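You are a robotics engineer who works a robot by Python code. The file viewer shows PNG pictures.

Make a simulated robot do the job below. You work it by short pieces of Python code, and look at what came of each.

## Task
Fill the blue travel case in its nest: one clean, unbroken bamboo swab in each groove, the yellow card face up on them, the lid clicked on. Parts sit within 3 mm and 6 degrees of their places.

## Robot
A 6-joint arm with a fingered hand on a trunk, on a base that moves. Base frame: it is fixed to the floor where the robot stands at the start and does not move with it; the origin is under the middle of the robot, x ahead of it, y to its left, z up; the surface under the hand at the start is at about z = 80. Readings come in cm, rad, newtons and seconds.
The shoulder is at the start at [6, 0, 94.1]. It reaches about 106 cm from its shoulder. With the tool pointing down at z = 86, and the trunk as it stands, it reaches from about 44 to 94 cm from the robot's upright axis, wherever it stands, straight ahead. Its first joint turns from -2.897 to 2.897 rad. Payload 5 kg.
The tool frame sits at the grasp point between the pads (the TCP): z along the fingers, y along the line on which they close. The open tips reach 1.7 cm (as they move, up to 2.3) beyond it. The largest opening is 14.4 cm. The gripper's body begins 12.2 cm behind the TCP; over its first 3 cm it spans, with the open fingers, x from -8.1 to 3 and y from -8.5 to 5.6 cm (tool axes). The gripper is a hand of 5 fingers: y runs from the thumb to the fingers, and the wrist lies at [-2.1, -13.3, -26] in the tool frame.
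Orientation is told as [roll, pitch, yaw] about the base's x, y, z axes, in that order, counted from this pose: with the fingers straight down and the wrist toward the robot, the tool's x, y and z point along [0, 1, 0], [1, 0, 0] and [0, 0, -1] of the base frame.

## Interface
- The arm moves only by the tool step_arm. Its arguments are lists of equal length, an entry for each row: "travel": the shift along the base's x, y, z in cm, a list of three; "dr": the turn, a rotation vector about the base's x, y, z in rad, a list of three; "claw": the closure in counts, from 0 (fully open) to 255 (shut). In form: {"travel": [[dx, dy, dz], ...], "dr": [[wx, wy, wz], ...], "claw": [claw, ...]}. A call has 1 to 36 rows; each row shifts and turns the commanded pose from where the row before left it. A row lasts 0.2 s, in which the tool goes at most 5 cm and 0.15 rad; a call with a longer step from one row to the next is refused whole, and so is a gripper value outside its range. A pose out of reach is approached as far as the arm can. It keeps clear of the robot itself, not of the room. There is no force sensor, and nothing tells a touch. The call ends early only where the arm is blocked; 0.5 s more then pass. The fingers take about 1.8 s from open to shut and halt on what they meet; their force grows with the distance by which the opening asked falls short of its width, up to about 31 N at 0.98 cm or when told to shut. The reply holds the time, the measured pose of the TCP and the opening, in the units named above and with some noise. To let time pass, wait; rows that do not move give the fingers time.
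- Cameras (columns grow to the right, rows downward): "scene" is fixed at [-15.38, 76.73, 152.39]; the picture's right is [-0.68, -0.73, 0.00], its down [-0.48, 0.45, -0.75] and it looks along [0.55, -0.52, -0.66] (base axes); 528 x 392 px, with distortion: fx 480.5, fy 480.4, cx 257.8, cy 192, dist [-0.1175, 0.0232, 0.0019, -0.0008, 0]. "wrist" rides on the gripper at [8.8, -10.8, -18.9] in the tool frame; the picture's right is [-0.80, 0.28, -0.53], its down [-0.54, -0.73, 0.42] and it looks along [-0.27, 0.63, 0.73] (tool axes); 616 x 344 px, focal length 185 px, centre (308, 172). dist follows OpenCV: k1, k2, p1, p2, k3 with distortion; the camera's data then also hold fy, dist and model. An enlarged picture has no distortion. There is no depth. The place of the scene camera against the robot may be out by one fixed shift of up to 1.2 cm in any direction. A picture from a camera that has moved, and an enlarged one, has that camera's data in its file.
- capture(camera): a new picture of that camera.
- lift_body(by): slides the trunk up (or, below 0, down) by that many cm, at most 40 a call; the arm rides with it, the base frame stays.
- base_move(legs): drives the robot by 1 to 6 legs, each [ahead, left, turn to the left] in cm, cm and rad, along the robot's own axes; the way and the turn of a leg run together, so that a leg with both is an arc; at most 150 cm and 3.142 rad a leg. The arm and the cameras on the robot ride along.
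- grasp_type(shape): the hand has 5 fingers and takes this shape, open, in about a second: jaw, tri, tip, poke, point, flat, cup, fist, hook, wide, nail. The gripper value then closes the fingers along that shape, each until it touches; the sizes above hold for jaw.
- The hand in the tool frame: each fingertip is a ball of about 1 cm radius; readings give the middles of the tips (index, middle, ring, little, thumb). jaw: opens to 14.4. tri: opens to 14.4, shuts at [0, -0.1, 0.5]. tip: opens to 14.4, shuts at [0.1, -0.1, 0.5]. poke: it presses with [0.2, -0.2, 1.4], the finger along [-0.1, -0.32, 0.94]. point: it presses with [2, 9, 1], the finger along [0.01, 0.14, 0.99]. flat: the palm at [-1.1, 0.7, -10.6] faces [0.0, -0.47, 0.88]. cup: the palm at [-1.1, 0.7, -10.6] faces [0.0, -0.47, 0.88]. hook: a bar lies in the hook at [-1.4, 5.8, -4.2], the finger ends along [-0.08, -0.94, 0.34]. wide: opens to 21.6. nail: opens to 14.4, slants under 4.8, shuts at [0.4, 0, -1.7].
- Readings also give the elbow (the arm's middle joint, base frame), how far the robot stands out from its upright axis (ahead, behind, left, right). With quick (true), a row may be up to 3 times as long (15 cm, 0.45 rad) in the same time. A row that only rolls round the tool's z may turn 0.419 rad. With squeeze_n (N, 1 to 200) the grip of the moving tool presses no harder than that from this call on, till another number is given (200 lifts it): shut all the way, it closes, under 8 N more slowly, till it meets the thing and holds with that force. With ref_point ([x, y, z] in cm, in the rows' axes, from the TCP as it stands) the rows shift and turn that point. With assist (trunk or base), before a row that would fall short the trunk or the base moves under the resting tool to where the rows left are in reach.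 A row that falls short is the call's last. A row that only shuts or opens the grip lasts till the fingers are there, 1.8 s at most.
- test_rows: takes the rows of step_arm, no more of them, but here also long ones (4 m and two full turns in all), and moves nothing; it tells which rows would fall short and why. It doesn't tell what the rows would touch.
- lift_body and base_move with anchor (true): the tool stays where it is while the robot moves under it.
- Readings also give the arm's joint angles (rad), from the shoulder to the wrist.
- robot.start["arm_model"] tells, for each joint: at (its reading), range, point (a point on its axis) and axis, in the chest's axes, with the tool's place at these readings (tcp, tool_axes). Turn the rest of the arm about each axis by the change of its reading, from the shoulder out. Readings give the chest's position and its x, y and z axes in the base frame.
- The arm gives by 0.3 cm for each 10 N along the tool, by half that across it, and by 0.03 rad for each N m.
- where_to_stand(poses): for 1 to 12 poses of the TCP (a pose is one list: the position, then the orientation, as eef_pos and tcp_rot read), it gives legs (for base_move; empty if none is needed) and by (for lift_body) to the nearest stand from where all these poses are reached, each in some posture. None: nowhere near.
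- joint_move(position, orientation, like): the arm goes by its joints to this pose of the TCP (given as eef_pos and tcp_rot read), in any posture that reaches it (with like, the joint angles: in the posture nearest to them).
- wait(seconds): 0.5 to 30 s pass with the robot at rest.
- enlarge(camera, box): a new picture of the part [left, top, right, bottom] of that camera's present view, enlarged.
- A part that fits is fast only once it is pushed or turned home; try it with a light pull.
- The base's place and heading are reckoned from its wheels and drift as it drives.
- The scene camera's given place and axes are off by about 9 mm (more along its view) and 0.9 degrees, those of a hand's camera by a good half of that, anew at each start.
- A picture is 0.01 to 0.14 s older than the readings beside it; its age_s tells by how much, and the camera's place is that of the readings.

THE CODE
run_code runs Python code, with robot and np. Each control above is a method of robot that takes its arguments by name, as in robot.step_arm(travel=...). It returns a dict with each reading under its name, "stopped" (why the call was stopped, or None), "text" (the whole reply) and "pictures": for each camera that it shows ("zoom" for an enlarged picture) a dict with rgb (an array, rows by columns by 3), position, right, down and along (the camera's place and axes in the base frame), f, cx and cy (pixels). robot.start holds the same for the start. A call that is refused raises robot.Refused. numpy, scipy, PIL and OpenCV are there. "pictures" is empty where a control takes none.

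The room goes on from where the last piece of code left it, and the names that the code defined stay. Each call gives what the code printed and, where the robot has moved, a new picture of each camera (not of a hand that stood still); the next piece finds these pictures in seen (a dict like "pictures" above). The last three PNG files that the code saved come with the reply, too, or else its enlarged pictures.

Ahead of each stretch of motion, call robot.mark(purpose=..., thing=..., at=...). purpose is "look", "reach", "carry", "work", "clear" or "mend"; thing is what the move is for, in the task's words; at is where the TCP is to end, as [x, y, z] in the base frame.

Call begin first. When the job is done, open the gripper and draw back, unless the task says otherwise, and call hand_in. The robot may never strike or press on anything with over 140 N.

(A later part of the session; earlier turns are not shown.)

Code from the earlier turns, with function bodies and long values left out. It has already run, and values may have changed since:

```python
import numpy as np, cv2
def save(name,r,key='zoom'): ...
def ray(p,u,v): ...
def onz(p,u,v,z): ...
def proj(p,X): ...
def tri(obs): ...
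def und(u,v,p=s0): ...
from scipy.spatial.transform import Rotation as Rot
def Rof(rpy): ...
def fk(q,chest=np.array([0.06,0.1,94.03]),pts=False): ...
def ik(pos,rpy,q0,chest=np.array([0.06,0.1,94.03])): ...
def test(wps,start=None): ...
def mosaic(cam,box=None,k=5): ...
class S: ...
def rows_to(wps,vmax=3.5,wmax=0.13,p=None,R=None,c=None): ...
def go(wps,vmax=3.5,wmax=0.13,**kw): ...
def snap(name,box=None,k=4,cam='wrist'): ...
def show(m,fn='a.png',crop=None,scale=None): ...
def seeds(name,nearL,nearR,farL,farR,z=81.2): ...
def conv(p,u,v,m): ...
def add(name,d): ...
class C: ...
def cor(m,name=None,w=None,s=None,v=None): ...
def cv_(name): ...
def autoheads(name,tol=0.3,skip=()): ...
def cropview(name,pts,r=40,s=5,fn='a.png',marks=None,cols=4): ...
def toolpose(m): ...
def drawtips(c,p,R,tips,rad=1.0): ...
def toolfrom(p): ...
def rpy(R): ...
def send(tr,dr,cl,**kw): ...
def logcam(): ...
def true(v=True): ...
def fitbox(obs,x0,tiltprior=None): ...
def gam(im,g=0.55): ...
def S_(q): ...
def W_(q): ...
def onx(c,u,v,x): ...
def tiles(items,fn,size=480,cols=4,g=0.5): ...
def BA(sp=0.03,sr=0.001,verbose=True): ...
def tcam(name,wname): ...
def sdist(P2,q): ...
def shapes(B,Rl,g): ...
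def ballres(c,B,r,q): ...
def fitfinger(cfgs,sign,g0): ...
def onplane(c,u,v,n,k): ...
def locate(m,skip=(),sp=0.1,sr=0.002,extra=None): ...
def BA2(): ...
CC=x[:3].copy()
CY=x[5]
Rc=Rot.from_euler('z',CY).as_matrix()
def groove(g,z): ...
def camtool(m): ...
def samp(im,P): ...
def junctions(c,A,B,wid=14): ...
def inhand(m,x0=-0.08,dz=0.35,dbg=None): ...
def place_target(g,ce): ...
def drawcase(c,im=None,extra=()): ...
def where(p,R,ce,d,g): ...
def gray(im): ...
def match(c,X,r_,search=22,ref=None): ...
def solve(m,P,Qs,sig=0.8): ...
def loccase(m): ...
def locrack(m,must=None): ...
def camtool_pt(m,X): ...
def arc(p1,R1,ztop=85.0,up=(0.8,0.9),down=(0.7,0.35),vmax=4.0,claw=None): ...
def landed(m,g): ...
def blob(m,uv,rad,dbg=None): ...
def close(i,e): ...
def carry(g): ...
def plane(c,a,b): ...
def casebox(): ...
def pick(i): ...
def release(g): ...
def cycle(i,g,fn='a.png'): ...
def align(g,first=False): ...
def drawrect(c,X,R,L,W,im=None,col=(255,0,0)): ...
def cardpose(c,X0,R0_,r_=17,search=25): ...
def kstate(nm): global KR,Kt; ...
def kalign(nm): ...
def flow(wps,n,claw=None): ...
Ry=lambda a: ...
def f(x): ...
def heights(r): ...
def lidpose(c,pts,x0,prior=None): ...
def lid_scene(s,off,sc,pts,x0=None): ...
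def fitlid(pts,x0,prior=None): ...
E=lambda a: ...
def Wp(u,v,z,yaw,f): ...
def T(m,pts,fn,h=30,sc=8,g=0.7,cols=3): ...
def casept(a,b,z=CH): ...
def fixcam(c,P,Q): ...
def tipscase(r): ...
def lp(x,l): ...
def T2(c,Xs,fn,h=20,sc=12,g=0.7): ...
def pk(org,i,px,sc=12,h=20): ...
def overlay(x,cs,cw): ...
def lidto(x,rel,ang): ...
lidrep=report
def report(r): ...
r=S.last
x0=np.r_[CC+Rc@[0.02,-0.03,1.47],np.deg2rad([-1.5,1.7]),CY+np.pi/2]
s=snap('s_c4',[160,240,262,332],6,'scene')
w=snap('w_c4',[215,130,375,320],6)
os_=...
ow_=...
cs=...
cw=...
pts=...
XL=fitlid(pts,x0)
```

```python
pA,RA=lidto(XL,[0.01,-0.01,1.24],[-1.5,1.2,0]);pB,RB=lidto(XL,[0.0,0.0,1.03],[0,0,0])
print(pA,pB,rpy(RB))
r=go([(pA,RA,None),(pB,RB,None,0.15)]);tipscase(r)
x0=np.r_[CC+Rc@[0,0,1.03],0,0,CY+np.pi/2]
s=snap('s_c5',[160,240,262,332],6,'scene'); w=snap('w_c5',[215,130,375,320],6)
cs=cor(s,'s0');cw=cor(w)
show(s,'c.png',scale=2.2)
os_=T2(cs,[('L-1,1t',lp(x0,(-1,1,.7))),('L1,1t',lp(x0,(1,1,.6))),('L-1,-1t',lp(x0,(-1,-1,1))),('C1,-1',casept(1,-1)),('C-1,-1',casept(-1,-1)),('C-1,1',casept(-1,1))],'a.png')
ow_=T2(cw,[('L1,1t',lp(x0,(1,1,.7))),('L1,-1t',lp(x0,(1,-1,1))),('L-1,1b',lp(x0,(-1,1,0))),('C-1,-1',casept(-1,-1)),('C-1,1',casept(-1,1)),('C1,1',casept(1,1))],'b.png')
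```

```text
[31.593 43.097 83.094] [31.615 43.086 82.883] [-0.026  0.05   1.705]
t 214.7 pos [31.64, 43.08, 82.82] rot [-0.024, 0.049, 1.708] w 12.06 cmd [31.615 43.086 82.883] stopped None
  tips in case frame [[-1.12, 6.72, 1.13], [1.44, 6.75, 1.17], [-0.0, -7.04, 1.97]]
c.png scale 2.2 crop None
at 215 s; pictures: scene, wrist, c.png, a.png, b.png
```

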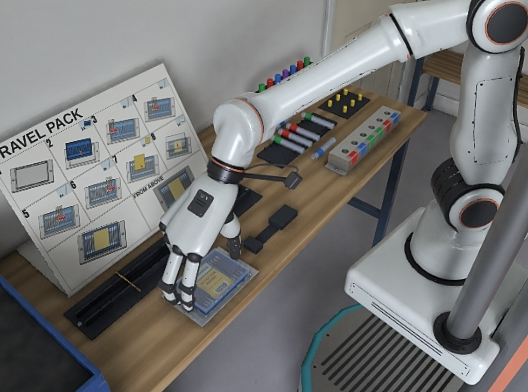

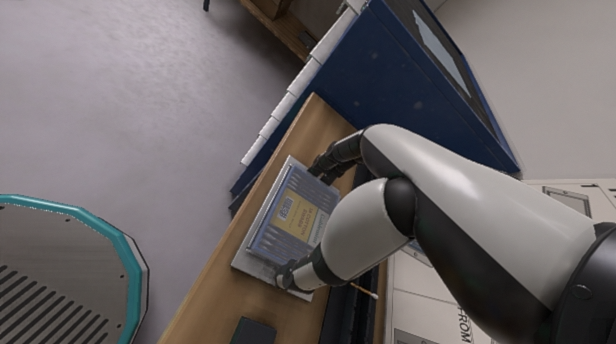

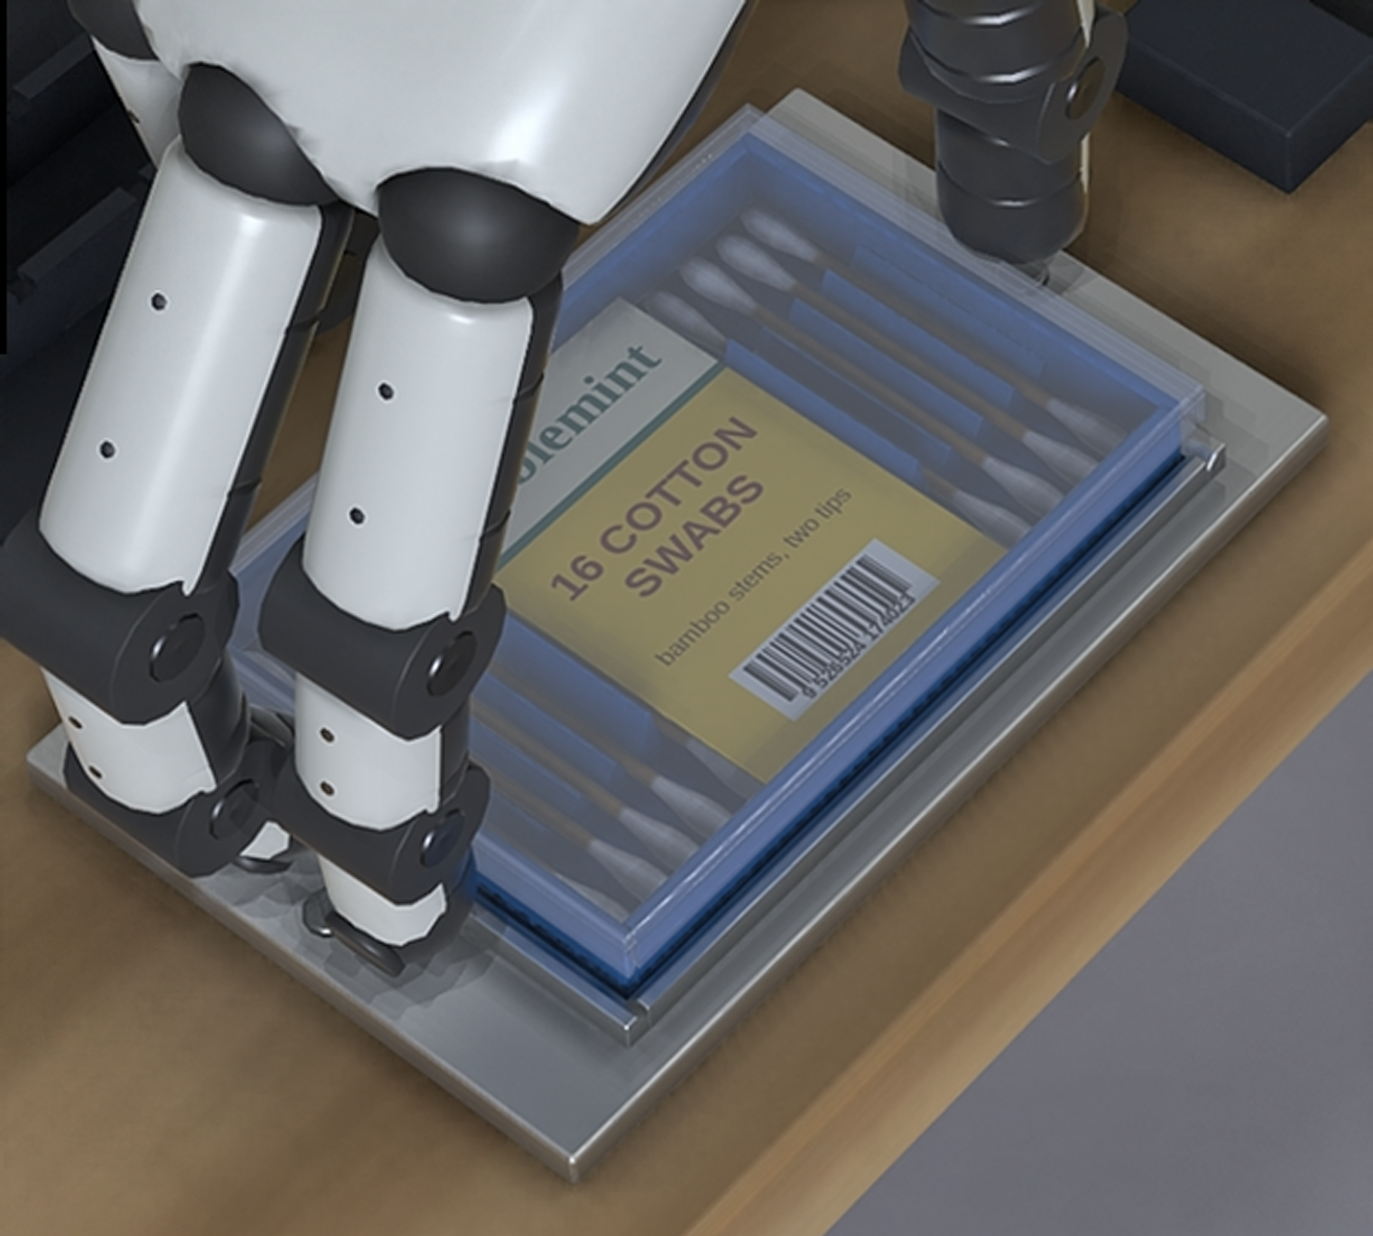

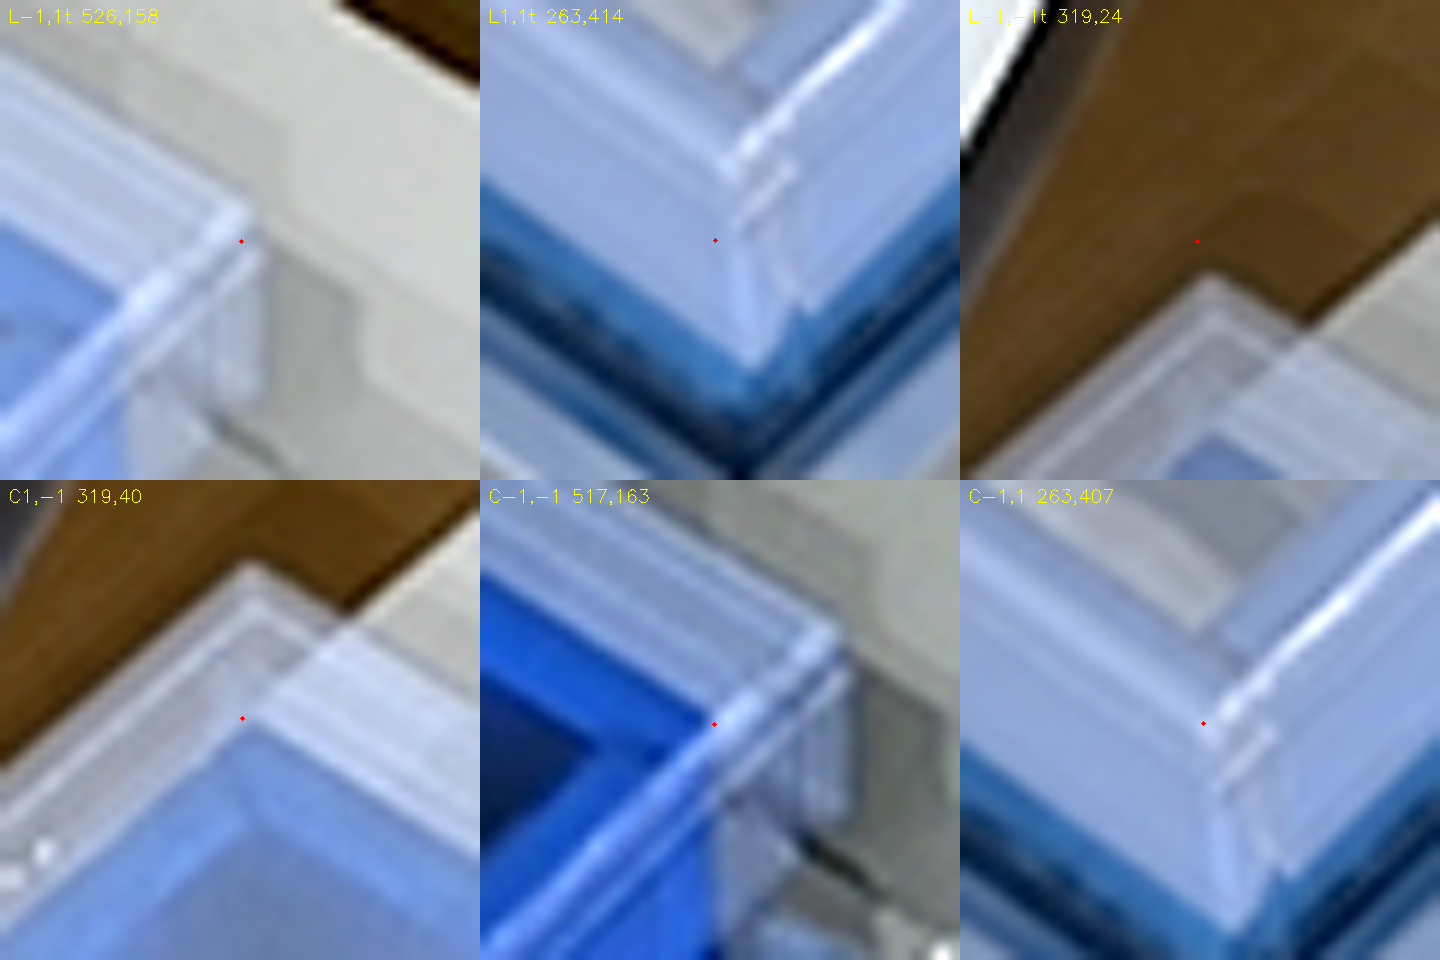

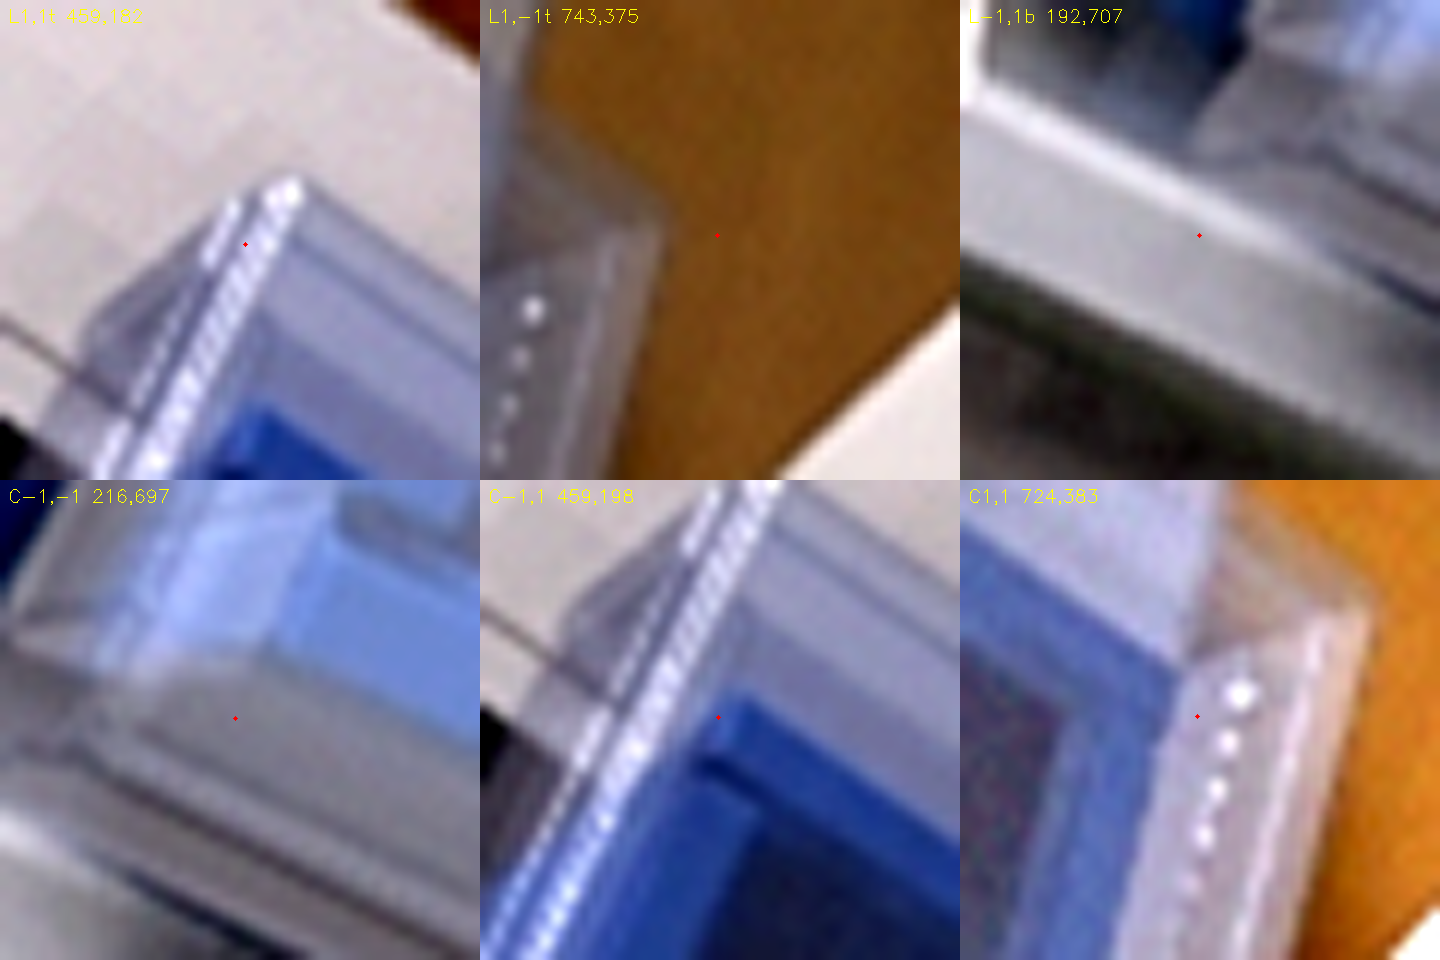

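```python
RP=Rof([0,0,CY+np.pi/2]);pp=np.r_[CC[:2]+[0.0,0.0],84.5]
robot.mark(purpose='work',thing='lid',at=[float(pp[0]),float(pp[1]),83.9])
def mixR(a): return Rot.from_rotvec(a*Rot.from_matrix(RP@S.R.T).as_rotvec()).as_matrix()@S.R
p0=S.p.copy()
r=go([(p0,S.R,24),(p0+[0,0,0.6],mixR(0.3),24),(np.r_[pp[:2],84.3],mixR(0.75),26),(np.r_[pp[:2],84.75],RP,40),(np.r_[pp[:2],84.75],RP,72),(np.r_[pp[:2],84.65],RP,102),(pp,RP,128),(pp,RP,128)],squeeze_n=200);tipscase(r)
x0=np.r_[CC+Rc@[0,0,0.8],0,0,CY+np.pi/2]
s=snap('s_c6',[160,240,262,332],6,'scene'); w=snap('w_c6',[215,130,375,320],6)
cs=cor(s,'s0');cw=cor(w)
show(s,'c.png',scale=2.2)
def corner_tiles():
    a=T2(cs,[('L-1,1t',lp(x0,(-1,1,.7))),('L1,1t',lp(x0,(1,1,.6))),('L-1,-1t',lp(x0,(-1,-1,1))),('C1,-1',casept(1,-1)),('C-1,-1',casept(-1,-1)),('C-1,1',casept(-1,1))],'a.png')
    b=T2(cw,[('L1,1t',lp(x0,(1,1,.7))),('L1,-1t',lp(x0,(1,-1,1))),('L-1,1b',lp(x0,(-1,1,0))),('C-1,-1',casept(-1,-1)),('C-1,1',casept(-1,1)),('C1,1',casept(1,1))],'b.png')
    return a,b
os_,ow_=corner_tiles()
```

```text
t 219.1 pos [31.55, 43.28, 84.41] rot [0.0, 0.001, 1.714] w 6.92 cmd [31.566 43.107 84.5  ] stopped None
  tips in case frame [[-1.14, 4.45, 3.11], [1.24, 4.52, 3.15], [0.08, -4.36, 3.31]]
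c.png scale 2.2 crop None
at 219 s; pictures: scene, wrist, c.png, a.png, b.png
```

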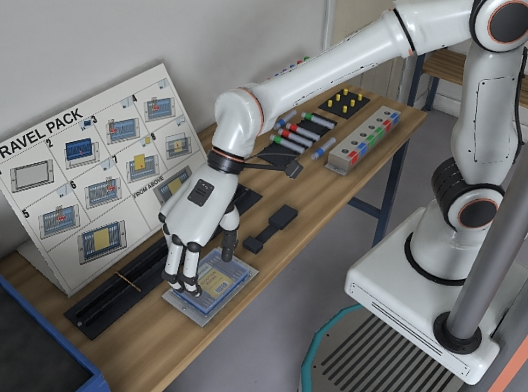

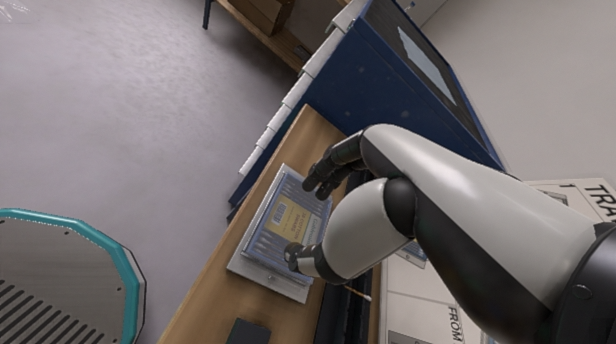

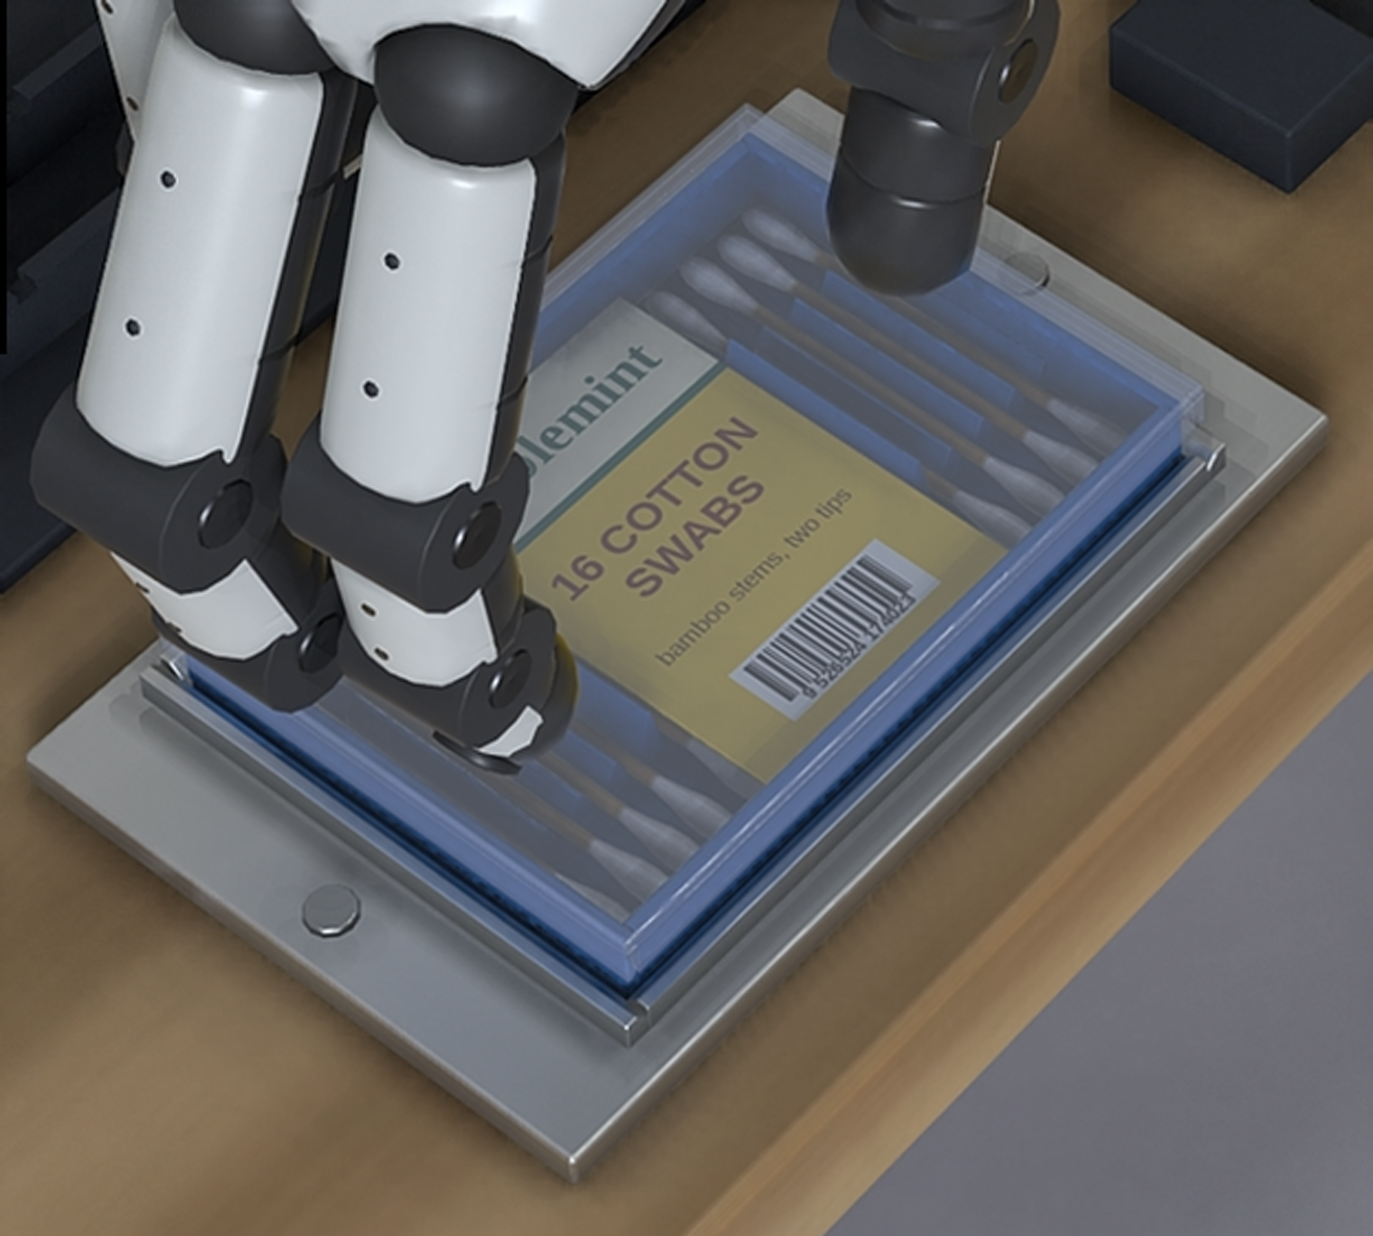

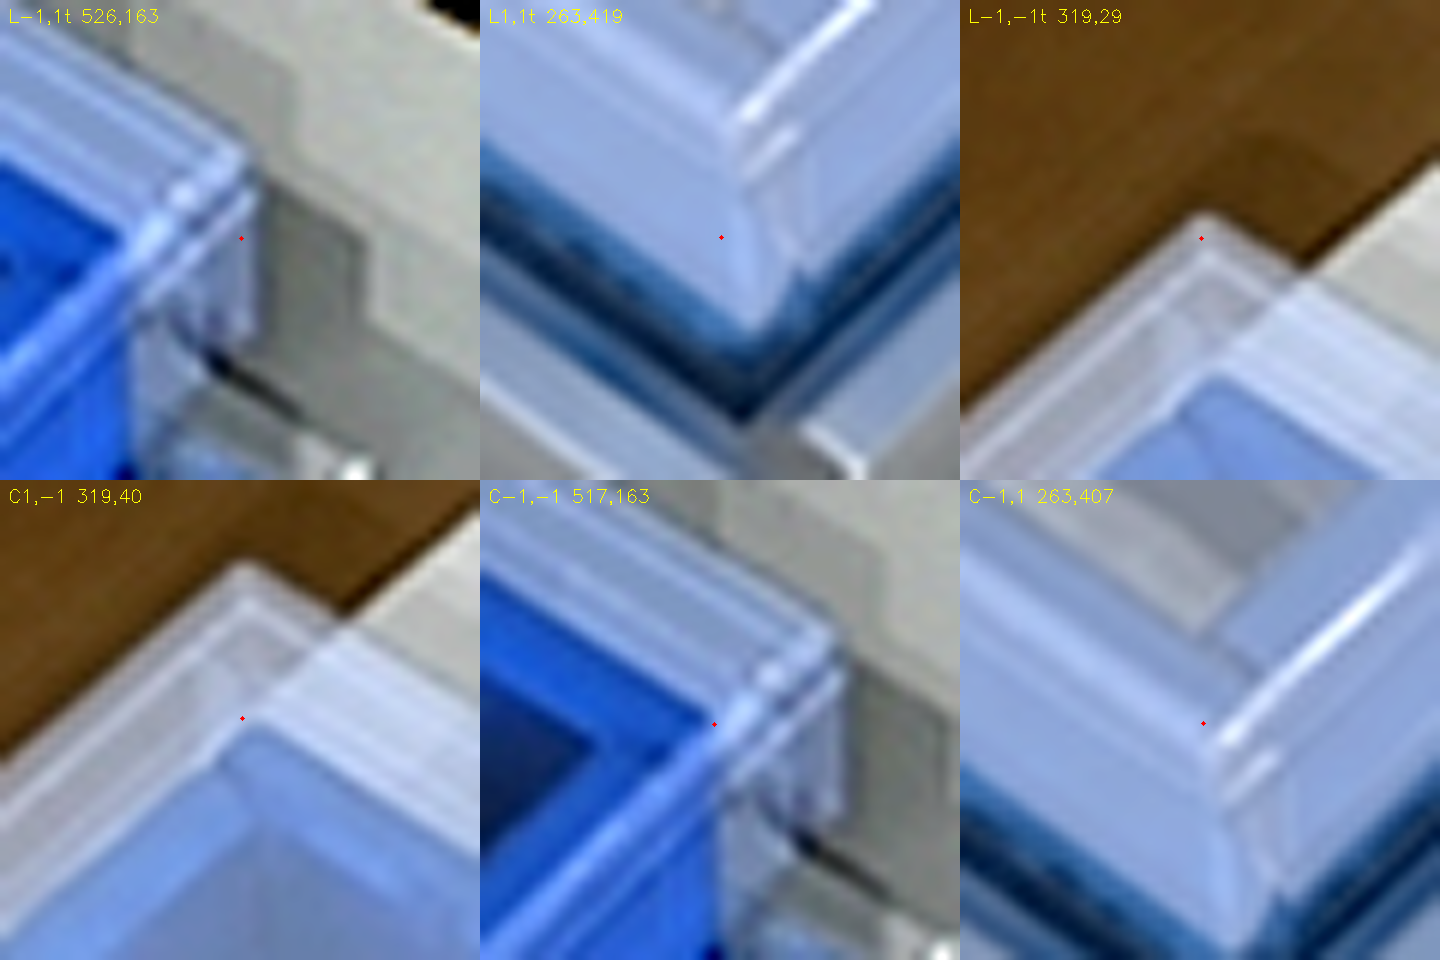

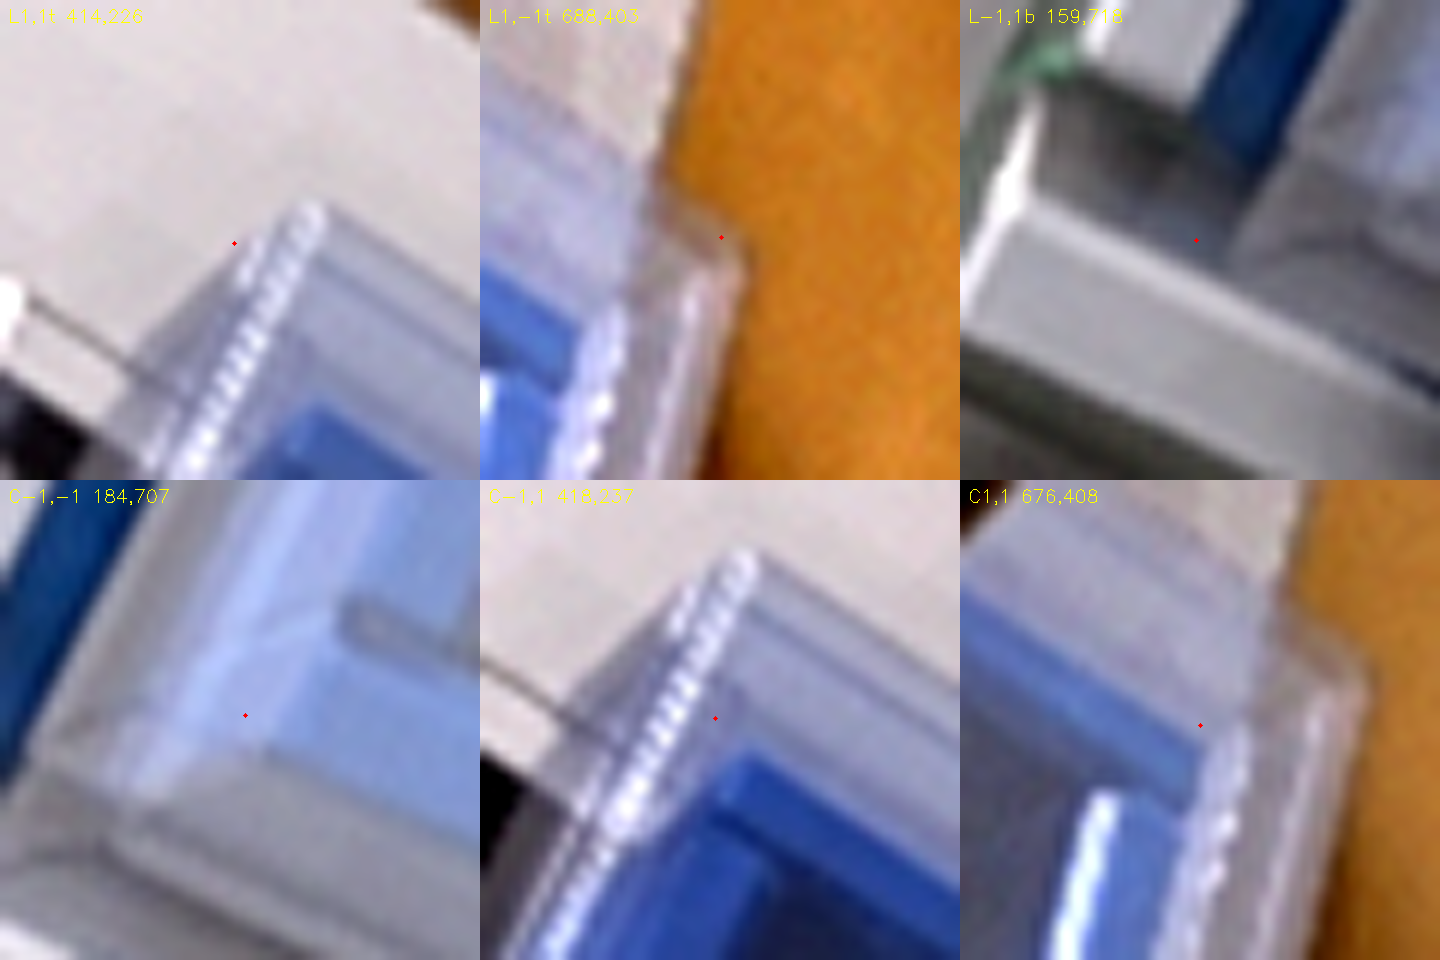

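```python
cs=fixcam(cor(s,'s0'),[casept(1,-1),casept(-1,-1),casept(-1,1)],[pk(os_,3,(246,722)),pk(os_,4,(718,715)),pk(os_,5,(1222,728))])
cw=fixcam(cor(w),[casept(-1,-1),casept(-1,1),casept(1,1)],[pk(ow_,3,(262,750)),pk(ow_,4,(745,745)),pk(ow_,5,(1210,750))])
pts=[(cs,(-1,1,1),pk(os_,0,(255,158))),(cs,(-1,1,0),pk(os_,0,(252,340))),(cs,(1,1,1),pk(os_,1,(738,150))),(cs,(1,1,0),pk(os_,1,(752,330))),(cs,(-1,-1,1),pk(os_,2,(1205,205))),
     (cw,(1,1,1),pk(ow_,0,(312,192))),(cw,(1,-1,1),pk(ow_,1,(752,240))),(cw,(-1,1,0),pk(ow_,2,(1222,275)))]
XL=fitlid(pts,x0);lidrep(XL)
r=send([[0,-0.08,-0.35],[0,0,-0.3],[0,0,-0.3],[0,0,-0.3],[0,0,-0.25],[0,0,0]],[[0,0,0]]*6,[128]*6);tipscase(r);print(r['fingertips'])
s=snap('s_c7',[160,240,262,332],6,'scene'); w=snap('w_c7',[215,130,375,320],6)
cs=cor(s,'s0');cw=cor(w)
show(s,'c.png',scale=2.2)
os_,ow_=corner_tiles()
```

```text
case residual [[0.3, 0.3], [0.3, -0.8], [1.5, 0.4]]
  case residual [[1.4, 2.9], [2.5, 2.2], [0.8, 2.1]]
lid [31.545 43.101 81.613] [37.319 38.21  81.613] [-0.1   0.1  98.44] [ 0.1 -0.7  0.3  0.5 -0.2 -0.7  0.3  0.5  0.2  0.4 -0.4  0.5  0.4 -0.1  0.4 -0.4]
rel case [-0.022 -0.003  0.907] roll,pitch,yaw [-0.1   0.1   0.16]
   (1, 1) [-4.39  6.02  0.89]
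   (1, -1) [4.31 6.04 0.9 ]
   (-1, 1) [-4.35 -6.05  0.91]
   (-1, -1) [ 4.34 -6.02  0.93]
t 220.8 pos [31.7, 43.13, 83.94] rot [0.0, -0.001, 1.712] w 7.1 cmd [31.566 43.027 83.   ] stopped None
  tips in case frame [[-1.0, 4.52, 2.61], [1.33, 4.5, 2.57], [0.13, -4.69, 2.84]]
[[1.15, 4.51, 0.63], [-1.18, 4.5, 0.67], [-3.53, -0.95, -7.77], [-5.1, -1.1, -8.8], [-0.01, -4.69, 0.39]]
c.png scale 2.2 crop None
at 221 s; pictures: scene, wrist, c.png, a.png, b.png
```

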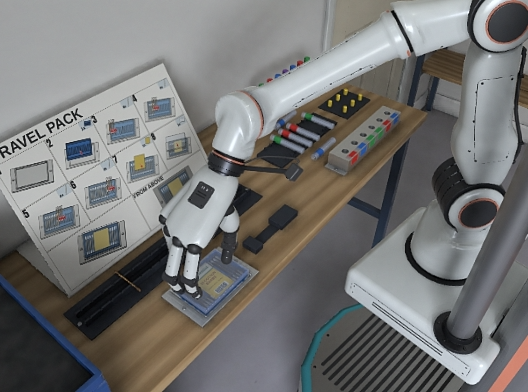

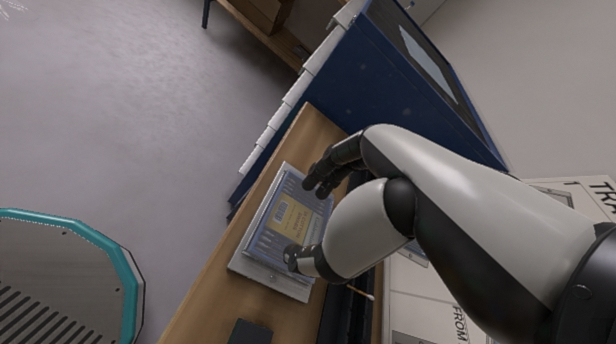

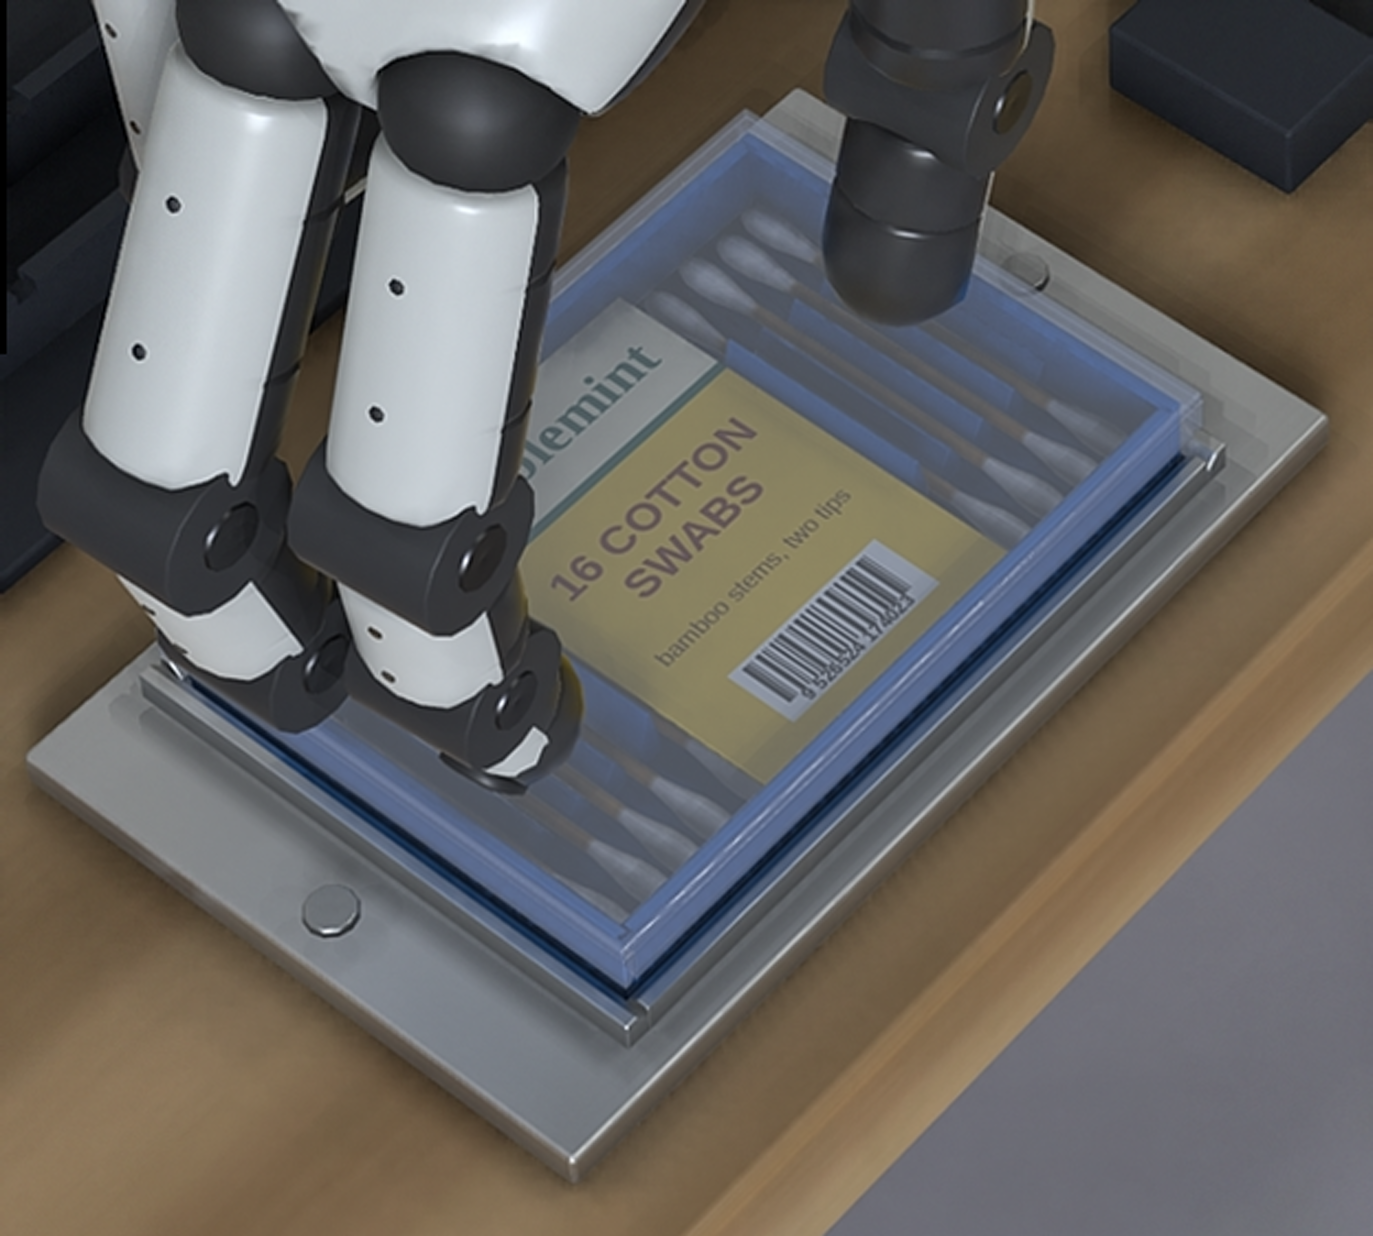

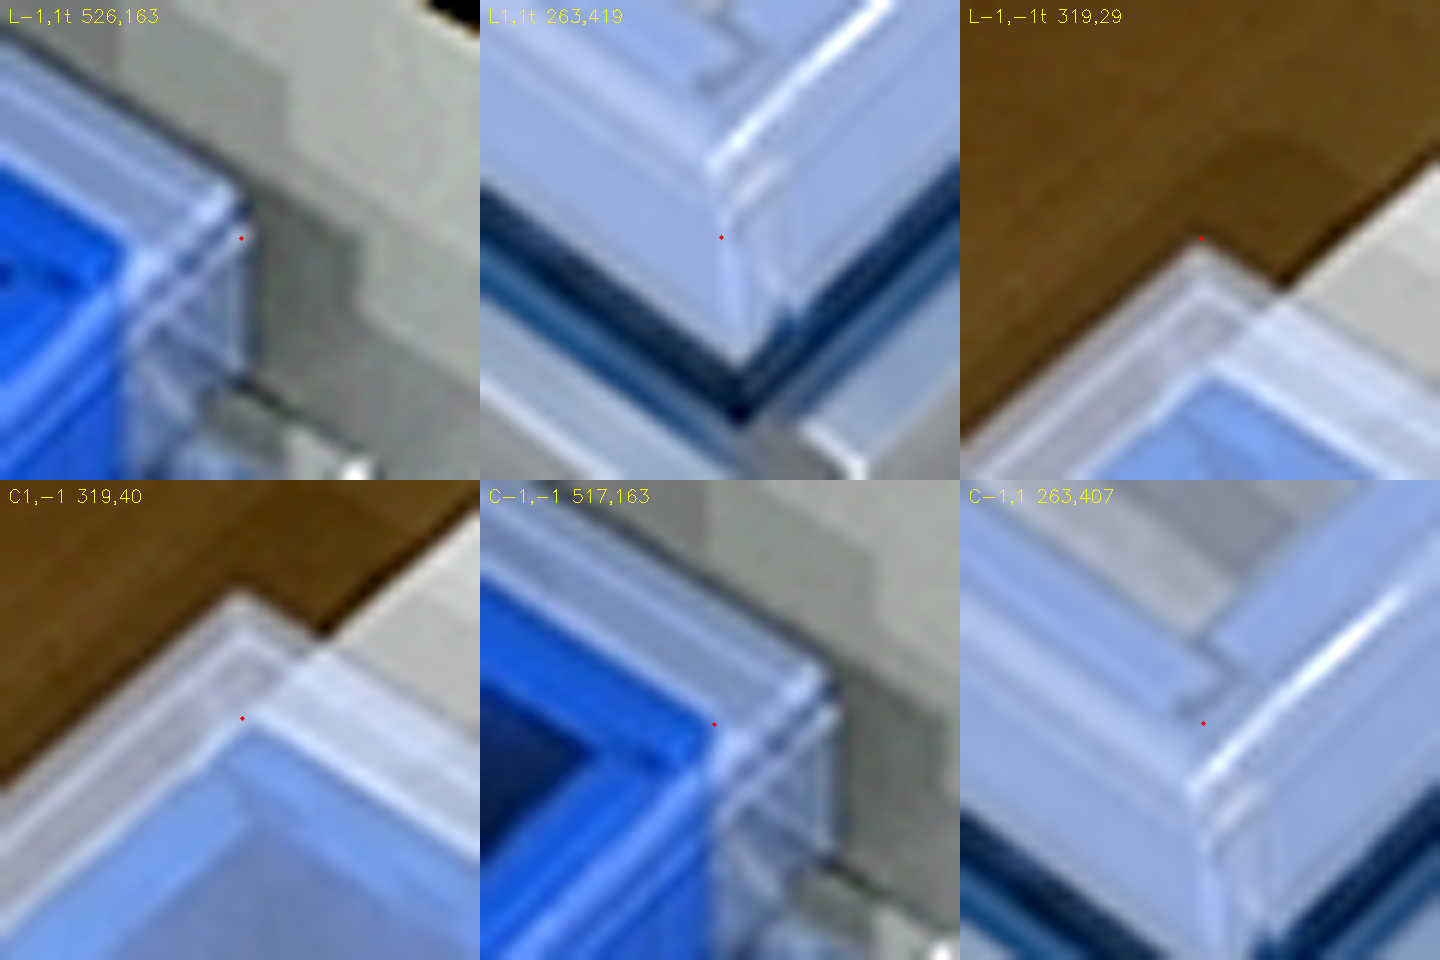

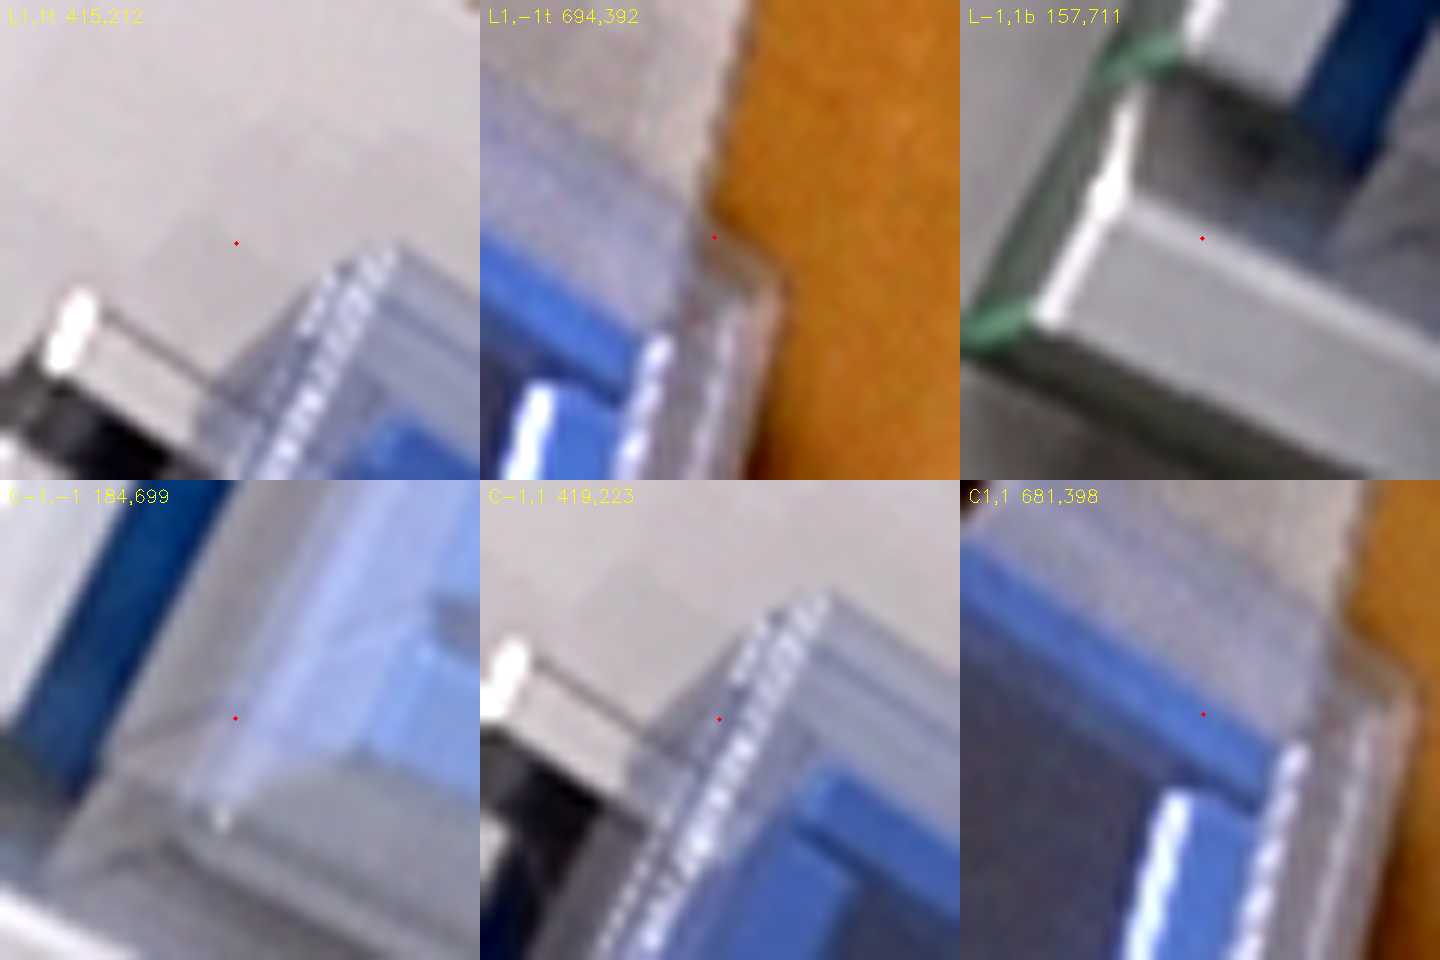

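```python
xy=CC[:2]+[-0.02,-0.03]
robot.mark(purpose='work',thing='lid',at=[float(xy[0]),float(xy[1]),82.62])
W_=[(83.7,128),(84.35,120),(84.6,92),(84.6,64),(84.5,36),(84.3,18),(83.8,18),(83.1,18),(82.64,22)]
r=go([(np.r_[xy,z],RP,c) for z,c in W_]);tipscase(r)
s=snap('s_c8',[160,240,262,332],6,'scene'); w=snap('w_c8',[215,130,375,320],6)
cs=cor(s,'s0');cw=cor(w)
show(s,'c.png',scale=2.2)
os_,ow_=corner_tiles()
```

```text
t 223.5 pos [31.57, 43.16, 82.59] rot [-0.001, 0.0, 1.714] w 13.64 cmd [31.546 43.077 82.64 ] stopped None
  tips in case frame [[-1.19, 7.47, 1.15], [1.26, 7.55, 1.28], [0.01, -7.58, 1.36]]
c.png scale 2.2 crop None
at 223 s; pictures: scene, wrist, c.png, a.png, b.png
```

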